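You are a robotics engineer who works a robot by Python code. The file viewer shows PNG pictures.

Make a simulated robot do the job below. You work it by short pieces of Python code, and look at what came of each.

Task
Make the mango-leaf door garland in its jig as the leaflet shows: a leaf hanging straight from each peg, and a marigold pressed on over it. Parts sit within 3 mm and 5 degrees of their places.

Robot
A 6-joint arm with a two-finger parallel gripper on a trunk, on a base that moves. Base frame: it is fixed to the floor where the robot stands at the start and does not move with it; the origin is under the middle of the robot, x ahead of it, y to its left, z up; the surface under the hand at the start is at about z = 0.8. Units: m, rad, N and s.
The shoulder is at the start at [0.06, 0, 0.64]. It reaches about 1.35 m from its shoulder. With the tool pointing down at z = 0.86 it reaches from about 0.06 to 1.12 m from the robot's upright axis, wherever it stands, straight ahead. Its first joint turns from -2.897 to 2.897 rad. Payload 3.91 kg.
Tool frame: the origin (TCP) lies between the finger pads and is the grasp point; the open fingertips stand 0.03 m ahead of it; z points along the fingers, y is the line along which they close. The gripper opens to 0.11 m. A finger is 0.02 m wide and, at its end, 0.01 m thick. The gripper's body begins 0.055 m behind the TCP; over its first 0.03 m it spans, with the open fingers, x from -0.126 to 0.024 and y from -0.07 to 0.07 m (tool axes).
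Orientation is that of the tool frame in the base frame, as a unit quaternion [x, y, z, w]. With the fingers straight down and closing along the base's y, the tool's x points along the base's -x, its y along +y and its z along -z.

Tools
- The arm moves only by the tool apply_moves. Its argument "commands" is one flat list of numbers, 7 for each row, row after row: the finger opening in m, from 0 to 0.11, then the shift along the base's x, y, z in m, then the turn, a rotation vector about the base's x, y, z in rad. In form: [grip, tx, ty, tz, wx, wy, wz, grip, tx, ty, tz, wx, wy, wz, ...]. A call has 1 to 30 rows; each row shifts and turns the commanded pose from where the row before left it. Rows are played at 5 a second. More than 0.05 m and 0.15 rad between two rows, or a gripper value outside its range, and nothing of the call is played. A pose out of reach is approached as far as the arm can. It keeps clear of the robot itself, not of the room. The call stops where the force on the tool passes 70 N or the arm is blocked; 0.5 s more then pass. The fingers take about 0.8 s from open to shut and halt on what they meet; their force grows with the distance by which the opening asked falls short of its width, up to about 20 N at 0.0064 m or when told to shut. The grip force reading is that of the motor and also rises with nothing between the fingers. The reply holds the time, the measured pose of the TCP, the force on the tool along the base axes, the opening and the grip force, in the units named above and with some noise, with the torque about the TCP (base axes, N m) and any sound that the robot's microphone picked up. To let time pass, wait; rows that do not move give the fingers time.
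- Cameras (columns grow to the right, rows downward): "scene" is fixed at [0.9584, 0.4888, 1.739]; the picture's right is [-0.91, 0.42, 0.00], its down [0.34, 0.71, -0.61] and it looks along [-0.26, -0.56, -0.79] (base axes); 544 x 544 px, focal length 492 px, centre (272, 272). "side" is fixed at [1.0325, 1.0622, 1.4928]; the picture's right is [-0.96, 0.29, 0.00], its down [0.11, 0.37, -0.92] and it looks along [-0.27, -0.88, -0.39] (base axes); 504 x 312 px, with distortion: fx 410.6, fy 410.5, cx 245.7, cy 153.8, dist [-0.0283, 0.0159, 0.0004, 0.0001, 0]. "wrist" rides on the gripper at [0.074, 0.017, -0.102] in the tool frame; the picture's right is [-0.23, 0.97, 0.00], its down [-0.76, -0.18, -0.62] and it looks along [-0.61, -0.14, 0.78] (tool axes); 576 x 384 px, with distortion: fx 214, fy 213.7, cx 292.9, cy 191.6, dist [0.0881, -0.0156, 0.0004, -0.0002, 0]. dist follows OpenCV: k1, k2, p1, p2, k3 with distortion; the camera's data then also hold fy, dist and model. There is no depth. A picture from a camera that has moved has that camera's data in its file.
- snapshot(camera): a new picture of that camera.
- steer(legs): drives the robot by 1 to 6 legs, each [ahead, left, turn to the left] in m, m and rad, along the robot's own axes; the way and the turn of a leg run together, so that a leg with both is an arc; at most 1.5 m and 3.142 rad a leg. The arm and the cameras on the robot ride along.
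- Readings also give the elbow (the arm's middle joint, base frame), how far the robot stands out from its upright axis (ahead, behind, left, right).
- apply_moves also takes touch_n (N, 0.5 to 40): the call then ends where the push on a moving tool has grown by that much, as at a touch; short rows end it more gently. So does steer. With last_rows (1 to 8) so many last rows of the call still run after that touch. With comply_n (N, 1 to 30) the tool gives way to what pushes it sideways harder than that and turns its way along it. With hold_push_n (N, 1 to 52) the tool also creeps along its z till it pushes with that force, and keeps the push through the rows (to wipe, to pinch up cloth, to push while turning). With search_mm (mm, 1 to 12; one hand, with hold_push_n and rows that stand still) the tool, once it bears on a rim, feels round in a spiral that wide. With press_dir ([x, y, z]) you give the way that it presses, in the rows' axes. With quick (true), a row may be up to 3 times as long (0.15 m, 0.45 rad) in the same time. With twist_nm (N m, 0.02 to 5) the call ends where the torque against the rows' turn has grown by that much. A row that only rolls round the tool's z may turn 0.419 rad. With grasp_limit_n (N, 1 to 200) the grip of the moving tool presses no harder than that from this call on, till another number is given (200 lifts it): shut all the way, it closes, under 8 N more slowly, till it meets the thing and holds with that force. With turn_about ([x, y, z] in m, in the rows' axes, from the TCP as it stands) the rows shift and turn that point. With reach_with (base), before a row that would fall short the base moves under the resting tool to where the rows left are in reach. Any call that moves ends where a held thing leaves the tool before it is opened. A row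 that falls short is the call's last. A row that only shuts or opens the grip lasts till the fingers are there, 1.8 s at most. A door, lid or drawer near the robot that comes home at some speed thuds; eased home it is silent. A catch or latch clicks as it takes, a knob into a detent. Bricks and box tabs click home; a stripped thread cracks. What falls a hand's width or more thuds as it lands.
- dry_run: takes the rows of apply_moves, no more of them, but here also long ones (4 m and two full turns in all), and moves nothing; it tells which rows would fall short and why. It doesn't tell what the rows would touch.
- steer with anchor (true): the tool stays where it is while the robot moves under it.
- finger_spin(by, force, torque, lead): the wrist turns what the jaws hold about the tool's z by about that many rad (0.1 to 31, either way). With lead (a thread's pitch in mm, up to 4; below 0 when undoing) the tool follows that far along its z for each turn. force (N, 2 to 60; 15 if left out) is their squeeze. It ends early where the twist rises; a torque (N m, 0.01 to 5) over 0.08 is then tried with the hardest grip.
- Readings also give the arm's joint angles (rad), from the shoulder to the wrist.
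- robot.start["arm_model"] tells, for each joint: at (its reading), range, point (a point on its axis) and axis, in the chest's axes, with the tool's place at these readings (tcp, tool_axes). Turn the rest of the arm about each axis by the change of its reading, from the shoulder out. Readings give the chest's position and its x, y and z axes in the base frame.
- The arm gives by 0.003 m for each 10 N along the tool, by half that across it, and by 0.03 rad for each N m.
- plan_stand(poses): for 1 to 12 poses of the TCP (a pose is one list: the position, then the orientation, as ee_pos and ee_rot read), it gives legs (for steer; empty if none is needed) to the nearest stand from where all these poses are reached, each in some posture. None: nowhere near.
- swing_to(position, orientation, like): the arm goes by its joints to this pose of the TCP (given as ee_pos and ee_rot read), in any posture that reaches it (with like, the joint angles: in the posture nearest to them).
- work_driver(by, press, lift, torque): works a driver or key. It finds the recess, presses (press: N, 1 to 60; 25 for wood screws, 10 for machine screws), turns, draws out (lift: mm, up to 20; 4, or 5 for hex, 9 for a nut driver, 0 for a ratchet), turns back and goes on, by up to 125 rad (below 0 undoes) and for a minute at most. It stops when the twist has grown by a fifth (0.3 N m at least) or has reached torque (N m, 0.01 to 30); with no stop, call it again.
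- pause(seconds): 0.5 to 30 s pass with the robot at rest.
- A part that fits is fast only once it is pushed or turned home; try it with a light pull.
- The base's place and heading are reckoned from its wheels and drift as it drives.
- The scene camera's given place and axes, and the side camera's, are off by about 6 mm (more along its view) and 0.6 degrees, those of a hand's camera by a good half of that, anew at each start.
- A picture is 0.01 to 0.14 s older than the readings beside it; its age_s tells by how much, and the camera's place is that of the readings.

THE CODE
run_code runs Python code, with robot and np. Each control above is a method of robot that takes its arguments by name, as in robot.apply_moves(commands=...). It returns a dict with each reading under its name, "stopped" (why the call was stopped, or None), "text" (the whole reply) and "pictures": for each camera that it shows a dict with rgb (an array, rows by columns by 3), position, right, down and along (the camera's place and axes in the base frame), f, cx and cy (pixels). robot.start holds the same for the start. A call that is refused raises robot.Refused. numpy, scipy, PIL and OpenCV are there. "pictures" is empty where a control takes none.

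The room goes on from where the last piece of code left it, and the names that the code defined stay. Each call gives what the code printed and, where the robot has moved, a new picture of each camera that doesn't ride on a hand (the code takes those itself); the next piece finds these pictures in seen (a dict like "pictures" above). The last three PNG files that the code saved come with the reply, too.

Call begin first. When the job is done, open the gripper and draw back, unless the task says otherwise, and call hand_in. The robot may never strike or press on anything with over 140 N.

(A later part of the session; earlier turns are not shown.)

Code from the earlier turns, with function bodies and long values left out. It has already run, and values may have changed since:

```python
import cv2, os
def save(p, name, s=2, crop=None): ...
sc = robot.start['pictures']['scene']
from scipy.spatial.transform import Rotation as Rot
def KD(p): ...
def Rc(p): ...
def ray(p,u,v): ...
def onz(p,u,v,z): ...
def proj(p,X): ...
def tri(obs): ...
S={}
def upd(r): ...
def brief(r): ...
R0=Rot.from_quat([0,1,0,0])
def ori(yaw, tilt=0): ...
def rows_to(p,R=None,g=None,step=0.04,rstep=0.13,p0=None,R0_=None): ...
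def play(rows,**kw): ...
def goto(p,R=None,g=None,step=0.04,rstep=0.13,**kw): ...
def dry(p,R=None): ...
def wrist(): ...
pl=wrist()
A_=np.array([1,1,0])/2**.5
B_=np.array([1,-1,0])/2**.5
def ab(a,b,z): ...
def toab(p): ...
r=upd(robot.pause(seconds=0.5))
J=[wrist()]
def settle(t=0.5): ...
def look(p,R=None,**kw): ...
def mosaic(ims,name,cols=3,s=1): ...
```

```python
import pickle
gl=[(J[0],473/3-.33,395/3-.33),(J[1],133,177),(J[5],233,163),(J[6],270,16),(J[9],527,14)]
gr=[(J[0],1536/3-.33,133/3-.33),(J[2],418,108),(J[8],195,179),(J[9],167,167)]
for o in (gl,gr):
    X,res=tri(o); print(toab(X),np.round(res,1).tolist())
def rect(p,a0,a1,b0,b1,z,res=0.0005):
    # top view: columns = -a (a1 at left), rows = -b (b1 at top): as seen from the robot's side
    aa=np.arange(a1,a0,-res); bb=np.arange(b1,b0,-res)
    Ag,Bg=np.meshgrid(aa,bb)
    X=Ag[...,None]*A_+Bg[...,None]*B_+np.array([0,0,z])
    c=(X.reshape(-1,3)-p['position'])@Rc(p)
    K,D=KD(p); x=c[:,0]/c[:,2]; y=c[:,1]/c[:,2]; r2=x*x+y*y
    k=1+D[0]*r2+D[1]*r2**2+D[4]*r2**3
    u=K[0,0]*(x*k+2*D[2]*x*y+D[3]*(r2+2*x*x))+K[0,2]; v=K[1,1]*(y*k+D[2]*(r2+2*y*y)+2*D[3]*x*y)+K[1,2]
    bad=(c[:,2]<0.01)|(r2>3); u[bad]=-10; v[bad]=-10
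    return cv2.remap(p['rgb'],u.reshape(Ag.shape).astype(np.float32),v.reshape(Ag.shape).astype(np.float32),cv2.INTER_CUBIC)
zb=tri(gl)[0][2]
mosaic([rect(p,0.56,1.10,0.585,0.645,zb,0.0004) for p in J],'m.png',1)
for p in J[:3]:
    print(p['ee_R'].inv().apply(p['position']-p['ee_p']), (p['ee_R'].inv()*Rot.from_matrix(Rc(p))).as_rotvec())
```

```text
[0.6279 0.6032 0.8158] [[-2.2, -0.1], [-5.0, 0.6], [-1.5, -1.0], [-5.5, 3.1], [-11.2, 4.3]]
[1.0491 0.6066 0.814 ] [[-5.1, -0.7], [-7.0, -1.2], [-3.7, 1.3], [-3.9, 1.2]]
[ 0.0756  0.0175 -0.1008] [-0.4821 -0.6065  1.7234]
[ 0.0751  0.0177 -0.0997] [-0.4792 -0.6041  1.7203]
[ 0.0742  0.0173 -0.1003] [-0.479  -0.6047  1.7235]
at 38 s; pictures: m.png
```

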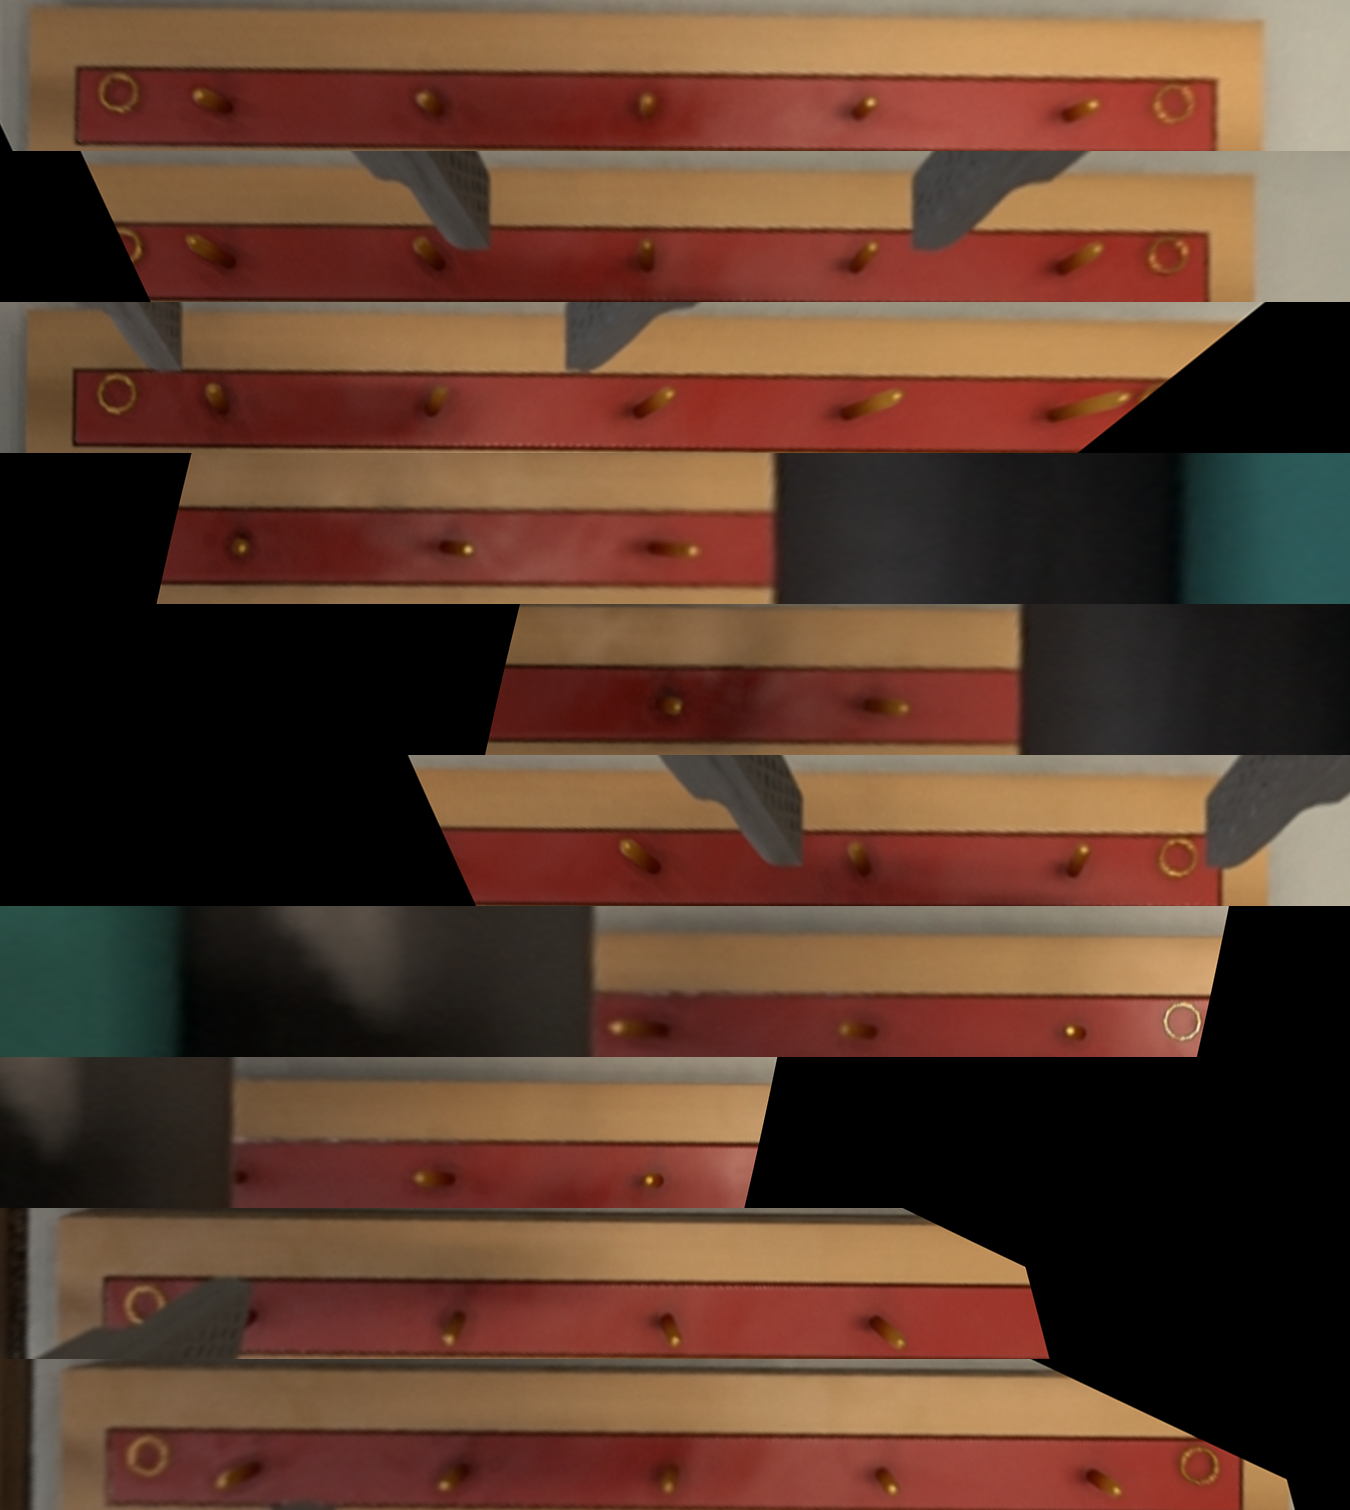

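```python
from scipy.optimize import least_squares
from scipy import ndimage as ndi
CAL=np.zeros(6)
def cal(p,c=None):
    c=CAL if c is None else c
    q=dict(p); M=Rc(p); q['position']=np.array(p['position'])+M@c[:3]
    M2=M@Rot.from_rotvec(c[3:6]).as_matrix(); q['right'],q['down'],q['along']=M2.T
    return q
a0,a1,b0,b1,res=0.56,1.10,0.575,0.645,0.0004
def r2px(p,col,row,z): return proj(p,ab(a1-col*res,b1-row*res,z))[0]
# mask of the gripper in the wrist view (open fingers)
gm=np.zeros((384,576),np.uint8)
cv2.fillPoly(gm,[np.array([(0,384),(55,384),(100,290),(135,240),(150,238),(182,186),(205,158),(226,157),(238,182),(218,232),(412,205),(378,155),(378,123),(402,119),(440,140),(490,192),(530,205),(548,260),(576,280),(576,384)])],1)
obs=[]
for i,p in enumerate(J):
    im=rect(p,a0,a1,b0,b1,zb,res).astype(float)
    q=dict(p); q['rgb']=np.dstack([255*(1-gm)]*3).astype(np.uint8); ok=ndi.binary_erosion(rect(q,a0,a1,b0,b1,zb,res)[...,0]>200,iterations=4)
    red=(im[...,0]>1.55*im[...,1])&(im[...,1]<1.3*im[...,2])&ok
    red=ndi.binary_opening(red,iterations=2)
    Rr=ndi.gaussian_filter(im[...,0],1.0)
    for col in range(130,1200,25):
        rows=np.where(red[:,col])[0]
        if len(rows)<62: continue
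        for nm,r0 in (('far',rows[0]),('near',rows[-1])):
            if r0<7 or r0>im.shape[0]-8 or not ok[r0-6:r0+7,col].all(): continue
            pr=Rr[r0-6:r0+7,col-4:col+5].mean(1); k=np.argmin(pr)
            if k in(0,12): continue
            d=0.5*(pr[k-1]-pr[k+1])/(pr[k-1]-2*pr[k]+pr[k+1])
            obs.append((i,nm,r2px(p,col,r0-6+k+d,zb)))
    # ends
    for row in range(115,135,5):
        cols=np.where(red[row])[0]
        if len(cols)<100: continue
        for nm,c0,lo,hi in (('endR',cols[0],60,125),('endL',cols[-1],1195,1255)):
            if not(lo<c0<hi) or not ok[row,c0-6:c0+7].all(): continue
            pr=Rr[row-2:row+3,c0-6:c0+7].mean(0); k=np.argmin(pr)
            if k in(0,12): continue
            d=0.5*(pr[k-1]-pr[k+1])/(pr[k-1]-2*pr[k]+pr[k+1])
            obs.append((i,nm,r2px(p,c0-6+k+d,row,zb)))
    # rings
    ker=np.zeros((61,61)); yy,xx=np.mgrid[-30:31,-30:31]; rr=np.hypot(xx,yy); ker=np.exp(-(rr-17.5)**2/8); ker-=ker.mean()*0+np.exp(-(rr-11)**2/8)*ker.sum()/np.exp(-(rr-11)**2/8).sum()
    sc_=cv2.filter2D(im[...,1]-im[...,2],-1,ker)
    for nm,lst in (('gL',gl),('gR',gr)):
        for (pp,u,v) in lst:
            if pp is p and not(i==8):
                X=toab(onz(p,u,v,zb)); c=int((a1-X[0])/res); r_=int((b1-X[1])/res)
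                w=sc_[r_-6:r_+7,c-6:c+7]; k=np.unravel_index(np.argmax(cv2.resize(w,None,fx=5,fy=5,interpolation=cv2.INTER_CUBIC)),(65,65))
                obs.append((i,nm,r2px(p,c-6+(k[1]-2)/5,r_-6+(k[0]-2)/5,zb)))
from collections import Counter
print(Counter((o[0],o[1]) for o in obs))
def resid(x,show=False):
    c=x[:6]; ac,bc,th,z0,L,W,ra,rb,sa,sb=x[6:16]; dv=x[16:].reshape(-1,6)
    Q=[cal(cal(p,c),d) for p,d in zip(J,dv)]; out=[]
    for i,nm,(u,v) in obs:
        o,d=ray(Q[i],u,v); o=toab(o); d=toab(d)
        t=(z0+sa*(o[0]-ac)+sb*(o[1]-bc)-o[2])/(d[2]-sa*d[0]-sb*d[1]); X=o+t*d
        s=(X[0]-ac)*np.cos(th)+(X[1]-bc)*np.sin(th); w=-(X[0]-ac)*np.sin(th)+(X[1]-bc)*np.cos(th)
        k=214/t*abs(d[2])**.5
        e={'far':[w-W],'near':[w+W],'endR':[s-L],'endL':[s+L],'gL':[3*(s+ra),3*(w-rb)],'gR':[3*(s-ra),3*(w-rb)]}[nm]
        out+= [k*x_/0.3 for x_ in e]
    out+=list(c[:3]/0.004)+list(c[3:]/0.007)+[sa/0.003,sb/0.003]+list((dv/np.array([.0003]*3+[.001]*3)).ravel())
    return np.array(out)
x0=np.r_[np.zeros(6),0.838,0.6,0.01,zb,0.227,0.0145,0.21,0.005,0,0,np.zeros(6*len(J))]
sol=least_squares(resid,x0,loss='soft_l1',x_scale=0.001,max_nfev=15)
print(sol.x[:6],sol.x[6:16]); print(sol.x[16:].reshape(-1,6)*1000); print(np.std(sol.fun))
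cov=np.linalg.inv(sol.jac.T@sol.jac); print(np.sqrt(np.diag(cov))[:16]*1000)
CAL=sol.x[:6].copy()
mosaic([rect(cal(p),0.56,1.10,0.58,0.63,sol.x[9],0.0004) for p in J],'m.png',1)
```

```text
Counter({(9, 'far'): 29, (9, 'near'): 27, (0, 'near'): 25, (0, 'far'): 24, (8, 'far'): 24, (8, 'near'): 23, (6, 'far'): 18, (6, 'near'): 18, (7, 'far'): 17, (7, 'near'): 17, (3, 'near'): 15, (3, 'far'): 14, (5, 'far'): 14, (5, 'near'): 13, (1, 'far'): 12, (1, 'near'): 12, (2, 'near'): 11, (2, 'far'): 8, (4, 'far'): 6, (4, 'near'): 6, (0, 'endR'): 4, (9, 'endR'): 4, (2, 'endR'): 3, (9, 'endL'): 3, (0, 'endL'): 2, (0, 'gL'): 1, (0, 'gR'): 1, (1, 'gL'): 1, (2, 'gR'): 1, (5, 'gL'): 1, (6, 'gL'): 1, (9, 'gL'): 1, (9, 'gR'): 1})
[-0.0042  0.0008  0.0001 -0.0011 -0.0025  0.0001] [ 0.8371  0.6005  0.0098  0.8154  0.2278  0.0146  0.2111  0.0056 -0.0007  0.0001]
[[ 0.3101 -0.1719  0.2738  0.0602  1.0313 -1.2291]
 [-0.1128  0.8866  0.0094 -0.4284 -0.4874  0.5997]
 [-0.4779 -0.3893  0.1577  0.1976 -0.4269 -0.3589]
 [-0.9737  0.1392 -0.0519 -0.2492 -0.7841  0.199 ]
 [ 0.1113  0.0595 -0.1182 -0.0801  0.1525  0.0362]
 [ 1.7997 -0.2336  0.1995  0.3013  0.8892  0.4747]
 [-0.2357 -0.5372 -0.6378  0.7375 -0.5249  0.2428]
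 [-0.1537  0.0647 -0.0226 -0.1793 -0.2385  0.0541]
 [ 0.0943  0.2725  0.0891 -0.3436  0.0272  0.235 ]
 [-0.6516  0.3862 -0.0698 -0.6063 -1.0042 -0.1991]]
0.9466929787610527
[0.5908 2.653  3.2439 3.5179 2.4163 2.0962 0.473  0.195  2.2717 4.2082 1.207  0.1019 1.1017 0.1332 1.268  2.5932]
at 38 s; pictures: m.png
```

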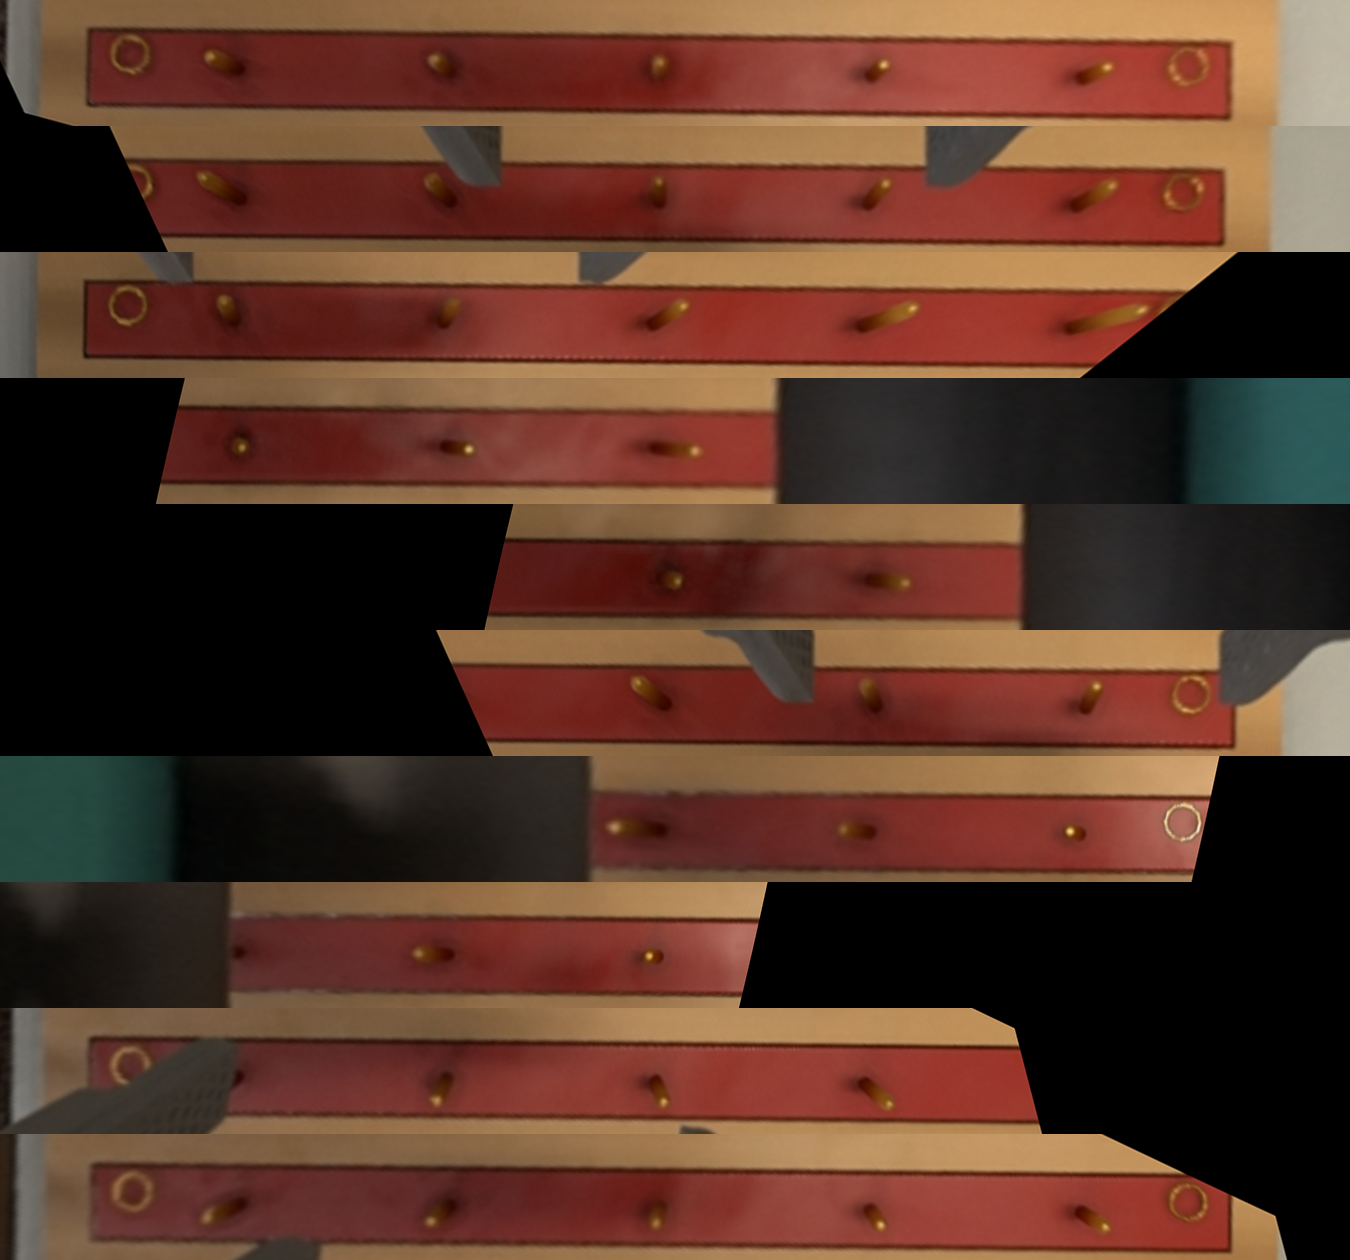

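```python
for k in range(4):
    r=settle(); p=wrist(); print(r['ee_pos'],r['ee_rot'],p['position'],p['right'],p['along'],r['robot x, y, heading'],r['chest position'])
r=goto(ab(0.84,0.60,0.96),ori(0)); 
T=[]
c=ab(0.68,0.585,0.91)
for d in [(0.04,0,0),(-0.04,0,0),(0,-0.04,0),(0,0,0.04),(0.04,0,0),(-0.04,0,0)]:
    goto(c+ab(*d),ori(-45)); p=look(c,ori(-45)); T.append(p); print(toab(S['p']),toab(p['position']),S['r']['joint angles'],S['r']['robot x, y, heading'])
def ringpos(p,guess,z):
    im=rect(p,guess[0]-0.02,guess[0]+0.02,guess[1]-0.02,guess[1]+0.02,z,0.0004).astype(float)
    s=cv2.filter2D(im[...,1]-im[...,2],-1,ker)[35:66,35:66]
    k=np.unravel_index(np.argmax(cv2.resize(s,None,fx=5,fy=5,interpolation=cv2.INTER_CUBIC)),(155,155))
    return np.array([guess[0]+0.02-(35+(k[1]-2)/5)*0.0004,guess[1]+0.02-(35+(k[0]-2)/5)*0.0004])
for p in T: print(ringpos(cal(p),(0.626,0.604),0.8154)*1000)
```

```text
[1.032, 0.1549, 0.982] [0.888, -0.46, 0.004, 0.0] [1.0598 0.0855 1.082 ] [-0.9272 -0.3744 -0.0065] [-0.227   0.5759 -0.7854] [0.1893, 0.1966, 0.004] [0.2515, 0.1922, 0.6393]
[1.032, 0.1549, 0.9819] [0.888, -0.46, 0.004, -0.001] [1.0598 0.0855 1.082 ] [-0.9272 -0.3744 -0.0065] [-0.2271  0.5759 -0.7854] [0.1893, 0.1966, 0.004] [0.2515, 0.1922, 0.6393]
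[1.032, 0.1549, 0.9819] [0.888, -0.46, 0.004, -0.001] [1.0598 0.0855 1.082 ] [-0.9272 -0.3744 -0.0065] [-0.2271  0.5759 -0.7854] [0.1893, 0.1966, 0.004] [0.2515, 0.1922, 0.6393]
[1.032, 0.1549, 0.9819] [0.888, -0.46, 0.004, -0.001] [1.0598 0.0855 1.082 ] [-0.9272 -0.3744 -0.0065] [-0.2271  0.5759 -0.7854] [0.1893, 0.1966, 0.004] [0.2515, 0.1922, 0.6393]
[0.6789 0.5844 0.9111] [0.6967 0.5098 1.0097] [0.195, 0.113, 0.0, 1.735, -0.002, 1.285, 0.593] [0.1893, 0.1966, 0.004]
[0.6784 0.5856 0.91  ] [0.6961 0.5096 1.0106] [0.197, 0.115, 0.0, 1.731, -0.002, 1.29, 0.59] [0.1893, 0.1966, 0.004]
[0.6811 0.5856 0.9106] [0.699  0.5105 1.01  ] [0.195, 0.119, 0.0, 1.73, -0.002, 1.29, 0.593] [0.1893, 0.1966, 0.004]
[0.6795 0.5844 0.911 ] [0.6972 0.5101 1.0113] [0.195, 0.115, 0.0, 1.731, -0.002, 1.29, 0.592] [0.1893, 0.1966, 0.004]
[0.6801 0.5859 0.9088] [0.6989 0.51   1.01  ] [0.197, 0.119, 0.0, 1.73, 0.002, 1.292, 0.597] [0.1893, 0.1966, 0.004]
[0.6799 0.5844 0.9117] [0.6984 0.5103 1.0098] [0.194, 0.117, 0.0, 1.73, -0.009, 1.288, 0.595] [0.1893, 0.1966, 0.004]
[624.72 605.04]
[624.88 604.24]
[625.36 604.24]
[624.96 605.04]
[625.76 603.44]
[625.36 604.88]
at 59 s; pictures: scene, side
```

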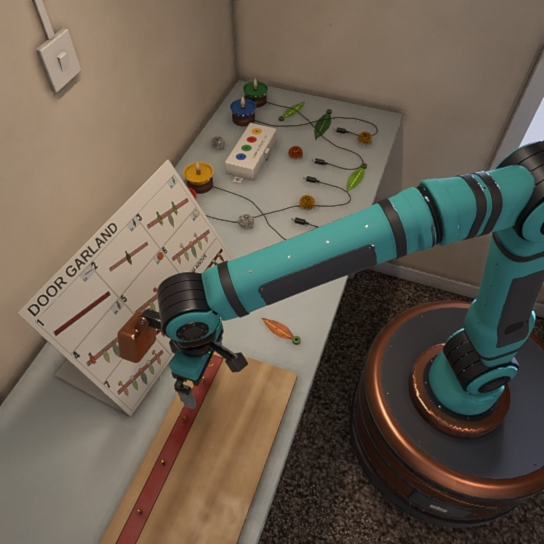

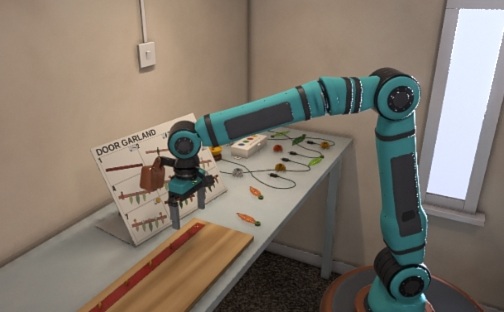

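```python
for p in J+T:
    t=p['ee_R'].inv().apply(p['position']-p['ee_p']); w=(p['ee_R'].inv()*Rot.from_matrix(Rc(p)))
    if p is J[0]: w0=w
    print(t*1000, round(np.linalg.norm(t)*1000,2), (w*w0.inv()).as_rotvec()*1000)
def shift_ecc(i0,i1):
    g0=i0.astype(np.float32)[...,1]; g1=i1.astype(np.float32)[...,1]
    W=np.eye(2,3,dtype=np.float32)
    cc,W=cv2.findTransformECC(g0,g1,W,cv2.MOTION_TRANSLATION,(3,100,1e-6),None,3)
    return W[:,2],cc
ims=[rect(cal(p),0.60,0.70,0.575,0.625,0.8154,0.0004) for p in T]
for im in ims: print(shift_ecc(ims[0][:,:150],im[:,:150])[0]*-0.4, shift_ecc(ims[0][60:,150:],im[60:,150:])[0]*-0.4)
mosaic(ims,'m.png',3,2)
print(S['r']['text'])
```

```text
[  75.5857   17.512  -100.7944] 127.2 [0. 0. 0.]
[ 75.1147  17.7266 -99.7203] 126.1 [ 1.1827  3.1722 -3.2869]
[  74.2319   17.3002 -100.2921] 125.97 [ 0.5405  3.0943 -0.2406]
[  73.8365   17.9468 -100.0782] 125.66 [-0.1108  3.5718 -1.6461]
[  73.4723   16.1443 -100.4313] 125.48 [-0.3363  3.6466 -0.6581]
[  75.4101   17.1518 -100.1488] 126.53 [ 0.8278  5.008  -2.2093]
[  72.5394   17.5709 -100.3911] 125.1 [-0.5252  2.4824 -3.5614]
[  72.3472   17.3134 -102.0238] 126.26 [-0.7371  4.6765  0.6776]
[  73.649    16.452  -100.2154] 125.45 [3.9283 6.0515 1.8621]
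[ 73.1958  16.7437 -99.7558] 124.86 [ 0.3353  6.9338 -0.615 ]
[ 73.9468  17.7814 -99.1507] 124.96 [-2.302   7.1211  0.1336]
[  75.6936   17.8824 -100.8176] 127.33 [-0.6968  5.5538 -0.6796]
[ 74.9943  17.8784 -99.4906] 125.87 [-0.5126  5.5191 -1.3964]
[  74.1455   17.5928 -100.3894] 126.04 [-1.1184  3.9126 -0.9866]
[  76.2999   18.5414 -100.9809] 127.92 [ 1.106   4.0711 -1.22  ]
[ 73.3672  18.2422 -98.7057] 124.33 [-1.4222  3.8006  0.2834]
[ 0. -0.] [-0. -0.]
[ 0.2026 -1.0865] [ 0.1429 -0.9664]
[ 0.6674 -0.9256] [ 0.6118 -0.878 ]
[ 0.2271 -0.0719] [ 0.2193 -0.1173]
[ 1.1192 -1.6127] [ 1.1187 -1.6072]
[ 0.7566 -0.3151] [ 0.7553 -0.3061]
t: 59.4
ee_pos: [0.894, 0.0675, 0.9117]
ee_rot: [0.381, 0.925, -0.004, 0.002]
wrist_force: [0.4, 0.1, -0.1]
mean force: [0.15, 0.18, 0.03]
moment: [0.01, 0.02, 0.02]
opening: 0.1099
grasp_force: 0.0
joint angles: [0.194, 0.117, 0.0, 1.73, -0.009, 1.288, 0.595]
elbow: [0.3605, 0.1672, 1.2225]
robot x, y, heading: [0.1893, 0.1966, 0.004]
stands out: [0.836, 0.305, 0.305, 0.305]
chest position: [0.25, 0.1926, 0.64]
chest axes: [[1.0, 0.0046, -0.0035], [-0.0046, 1.0, 0.0005], [0.0035, -0.0005, 1.0]]
at 59 s; pictures: m.png
```

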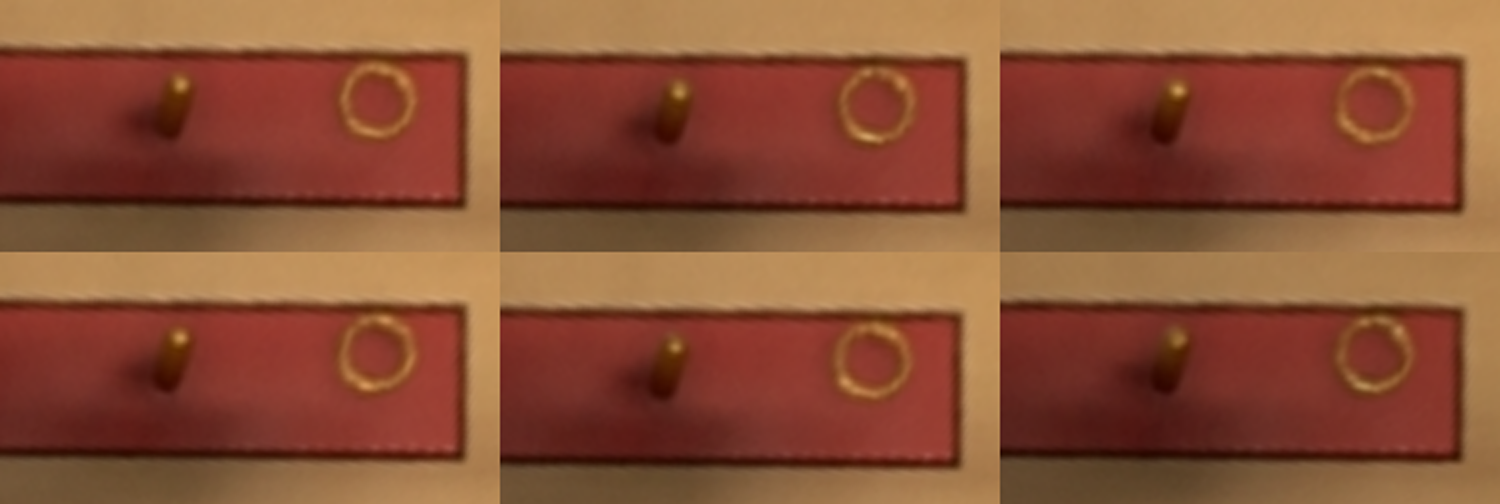

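```python
HE_t=np.mean([p['ee_R'].inv().apply(p['position']-p['ee_p']) for p in J+T],0)
HE_R=Rot.from_quat(np.array([(p['ee_R'].inv()*Rot.from_matrix(Rc(p))).as_quat() for p in J+T])).mean()
def fuse(p):
    # average the two noisy pose readings (camera's and TCP's); returns nominal-mount camera dict and the tool pose
    Rt=Rot.from_quat([p['ee_R'].as_quat(),(Rot.from_matrix(Rc(p))*HE_R.inv()).as_quat()]).mean()
    pt=0.5*(p['ee_p']+np.array(p['position'])-Rt.apply(HE_t))
    return at(p,pt,Rt)
def at(p,pt,Rt):
    q=dict(p); q['position']=pt+Rt.apply(HE_t); q['right'],q['down'],q['along']=(Rt*HE_R).as_matrix().T; q['tp']=pt; q['tR']=Rt
    return q
def cam(p): return cal(fuse(p))
L=[]
goto(ab(0.52,0.50,0.93),ori(-45))
L.append(look(ab(0.49,0.49,0.87),ori(-45)))
L.append(look(ab(0.47,0.47,0.87),ori(-135)))
L.append(look(ab(0.44,0.49,0.90),ori(-135,25)))
for k,p in enumerate(L): save(p,f'w{k}.png',3,(60,0,516,250))
```

```text
at 68 s; pictures: scene, side, w0.png, w1.png, w2.png
```

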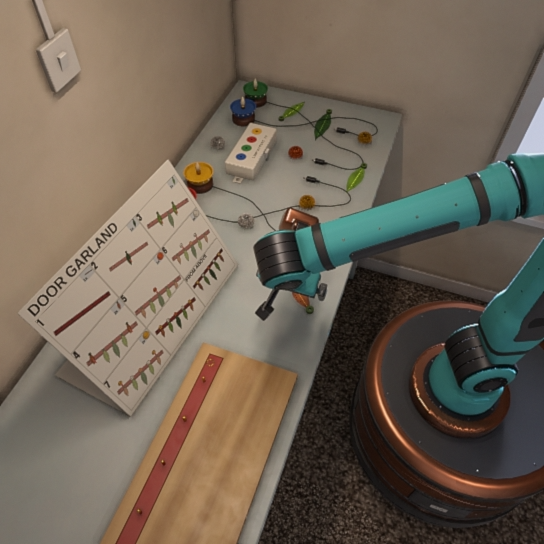

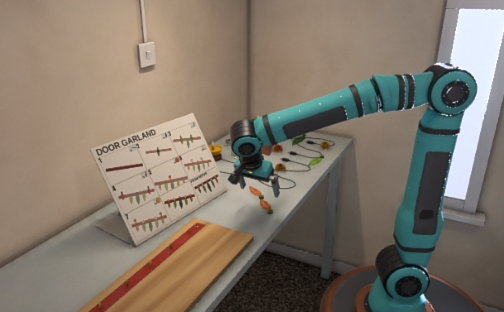

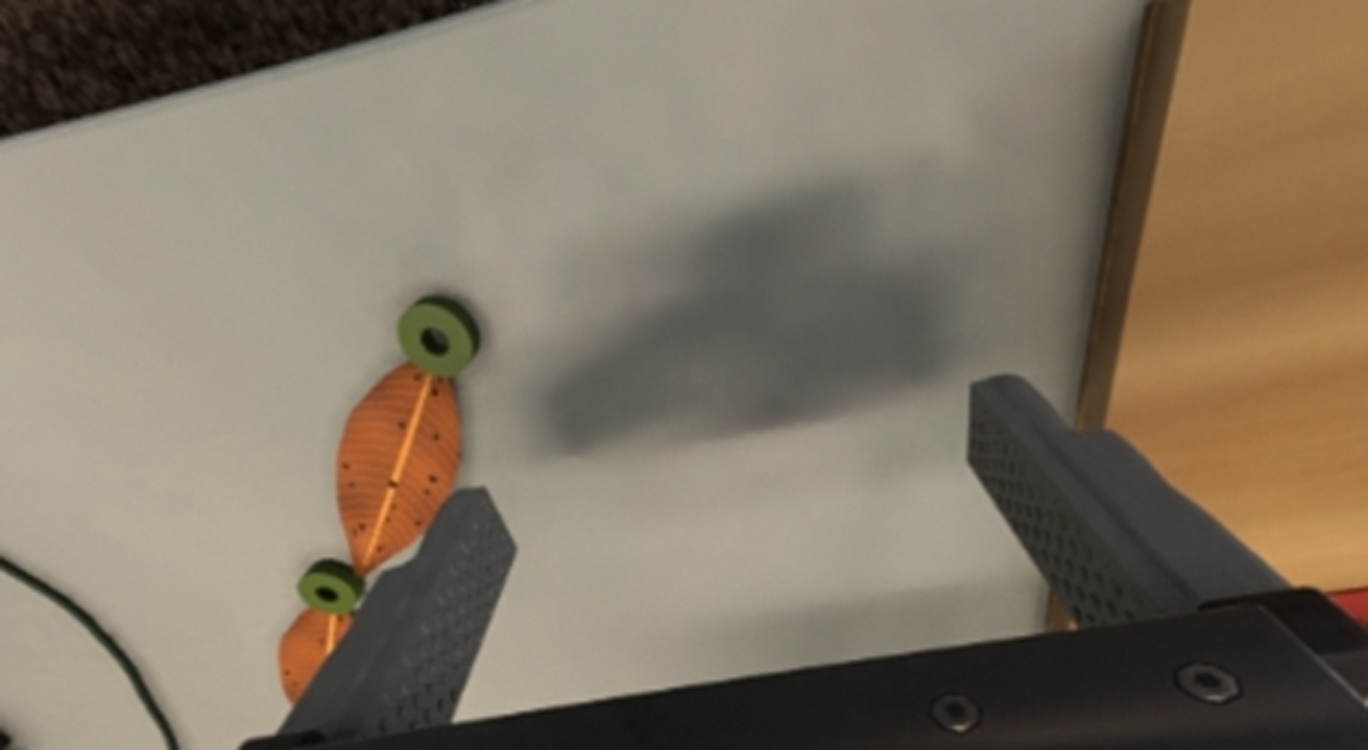

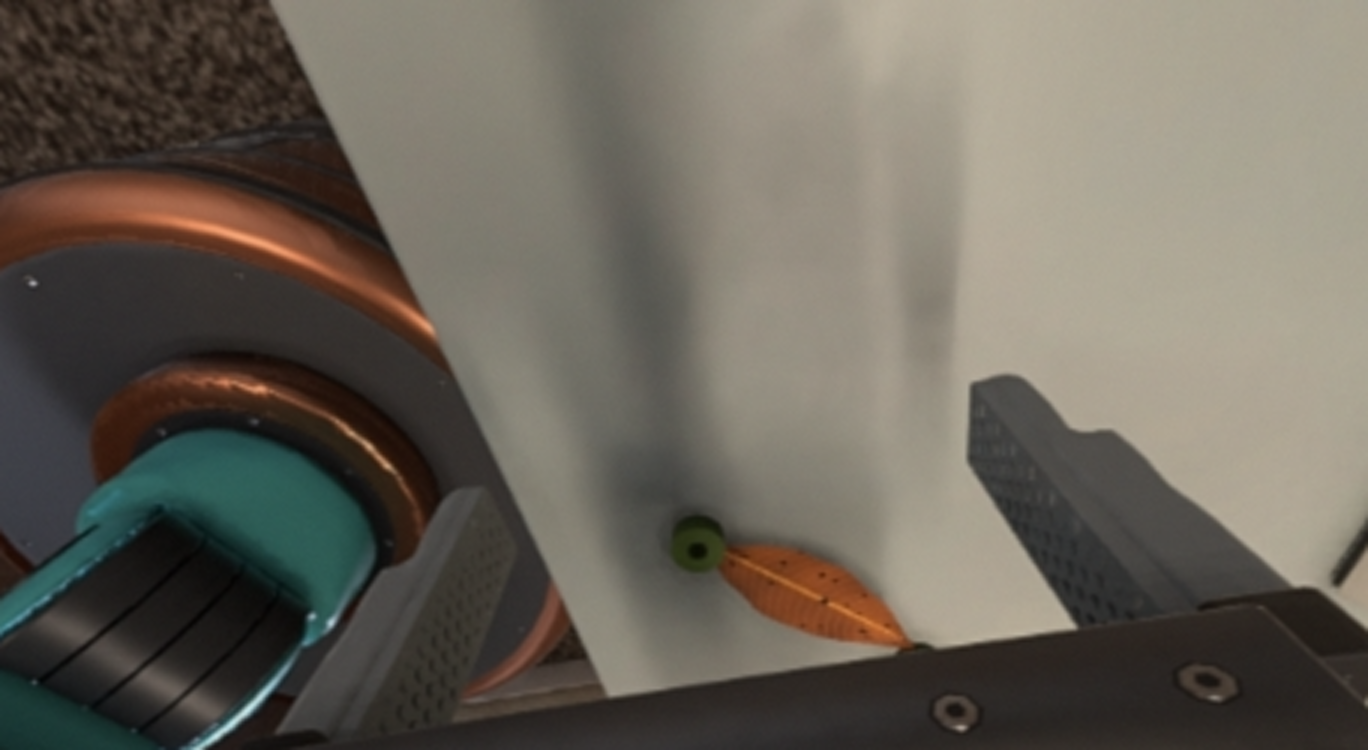

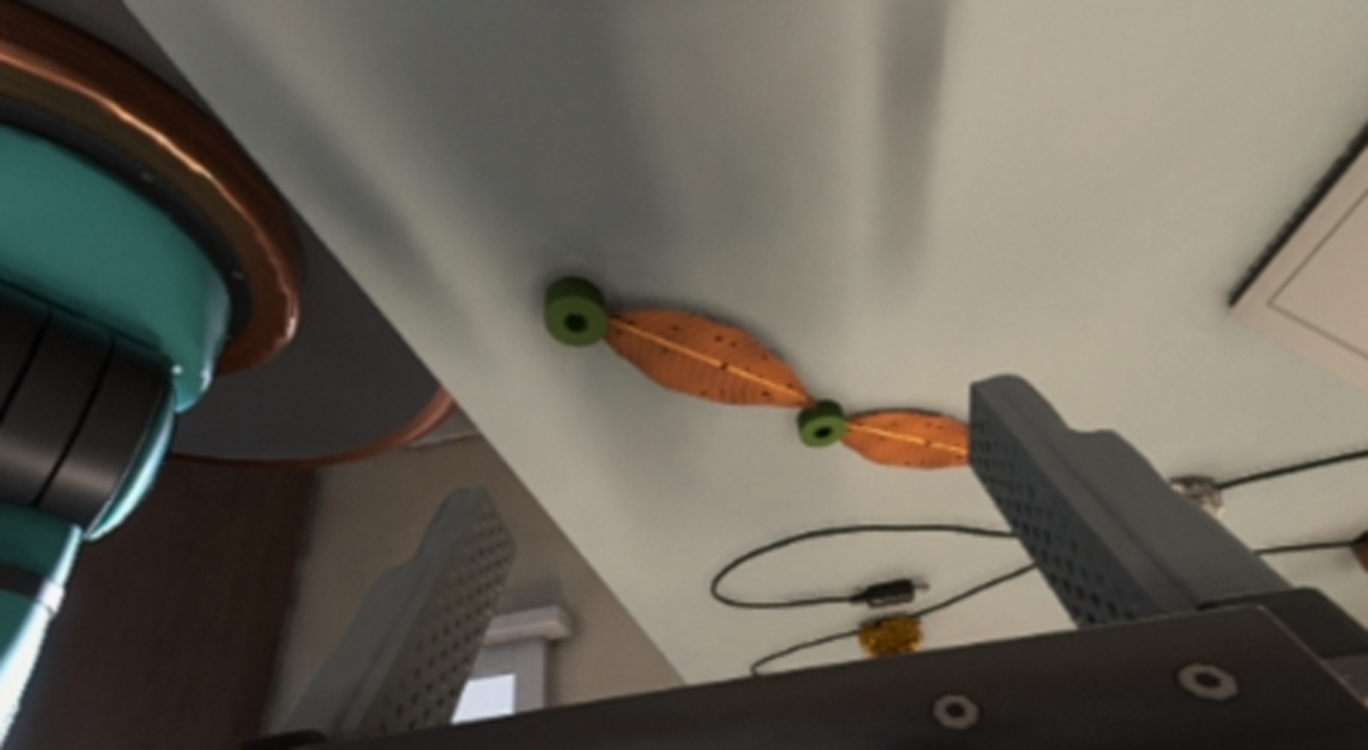

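```python
def un(u,v,s=3,x0=60,y0=0): return (u+.5)/s-.5+x0,(v+.5)/s-.5+y0
Q=[cam(p) for p in L]
for pts in ([(435,341),(698,550),(575,322)],[(326,593),None,(823,431)],[(361,574),(913,648),(812,405)]):
    X,e=tri([(q,*un(*uv)) for q,uv in zip(Q,pts) if uv]); print(toab(X),np.round(e,1).tolist())
for p in L: print(toab(p['ee_p']))
print(toab(onz(sc,296,340,0.808)),toab(onz(sc,310,310,0.808)),toab(onz(sc,290,277,0.808)))
r=goto(ab(0.36,0.50,0.98),ori(-45)); print(r['text'])
settle(); p=wrist(); L.append(p)
mosaic([rect(cam(q),0.28,0.52,0.42,0.64,0.808,0.0005) for q in L],'m.png',2)
```

```text
[0.4266 0.4543 0.8087] [[-1.1, 1.6], [-0.4, 0.0], [-0.9, -1.3]]
[0.3528 0.5212 0.8077] [[-0.8, 1.1], [-0.6, -0.9]]
[0.3648 0.5189 0.805 ] [[-1.1, 1.7], [-1.0, -0.6], [-0.1, -0.9]]
[0.4909 0.489  0.8693]
[0.4693 0.4697 0.8719]
[0.4394 0.4896 0.8999]
[0.4988 0.4662 0.808 ] [0.4141 0.4606 0.808 ] [0.3404 0.5332 0.808 ]
t: 71.3
ee_pos: [0.6087, -0.0994, 0.9795]
ee_rot: [0.38, 0.925, -0.002, -0.002]
wrist_force: [0.4, 0.0, 0.2]
moment: [-0.01, -0.04, 0.05]
opening: 0.1099
grasp_force: 0.1
joint angles: [0.684, -0.222, 0.0, 1.955, -0.005, 1.41, 0.099]
elbow: [0.1806, 0.2464, 1.2293]
joints allow a turn about the tool's z of: [2.793, -2.967]
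robot x, y, heading: [0.1893, 0.1966, 0.004]
stands out: [0.549, 0.305, 0.305, 0.4]
chest position: [0.2491, 0.1929, 0.639]
chest axes: [[1.0, 0.0046, -0.0017], [-0.0046, 1.0, 0.0006], [0.0017, -0.0006, 1.0]]
at 72 s; pictures: scene, side, m.png
```

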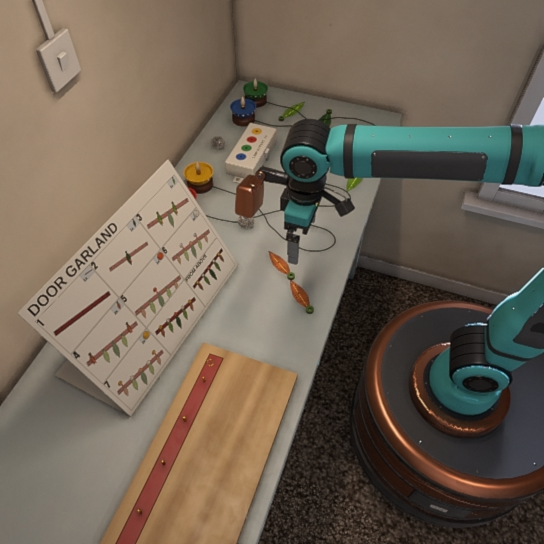

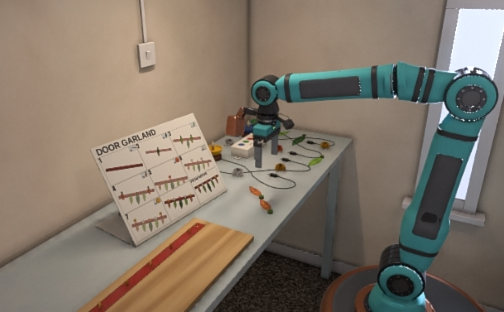

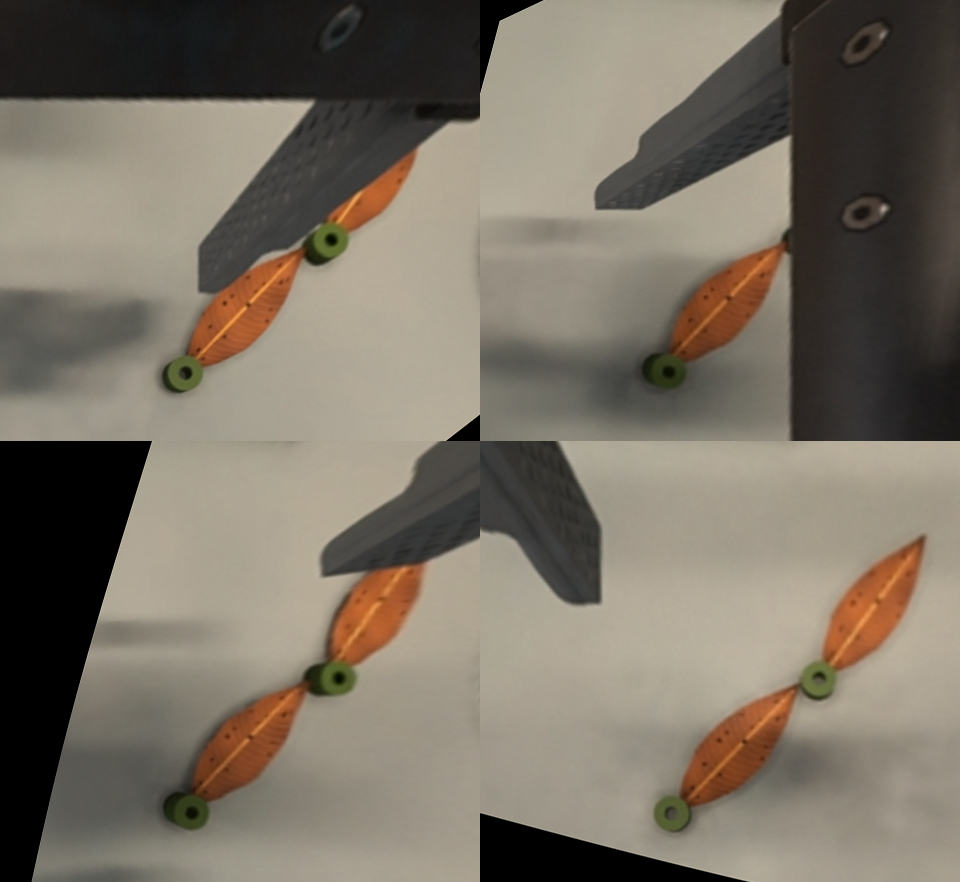

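```python
print('walls', toab(onz(sc,402,113,0.8)), toab(onz(sc,238,80,0.8)))
V=[]
V.append(look(ab(0.13,0.62,1.0),ori(-90)))
V.append(look(ab(-0.10,0.60,1.0),ori(-90)))
V.append(look(ab(-0.22,0.66,1.0),ori(-60)))
for k,p in enumerate(V): save(p,f'w{k}.png',3,(0,0,576,250))
```

```text
walls [-0.422   0.4066  0.8   ] [-0.4219  0.9799  0.8   ]
at 79 s; pictures: scene, side, w0.png, w1.png, w2.png
```

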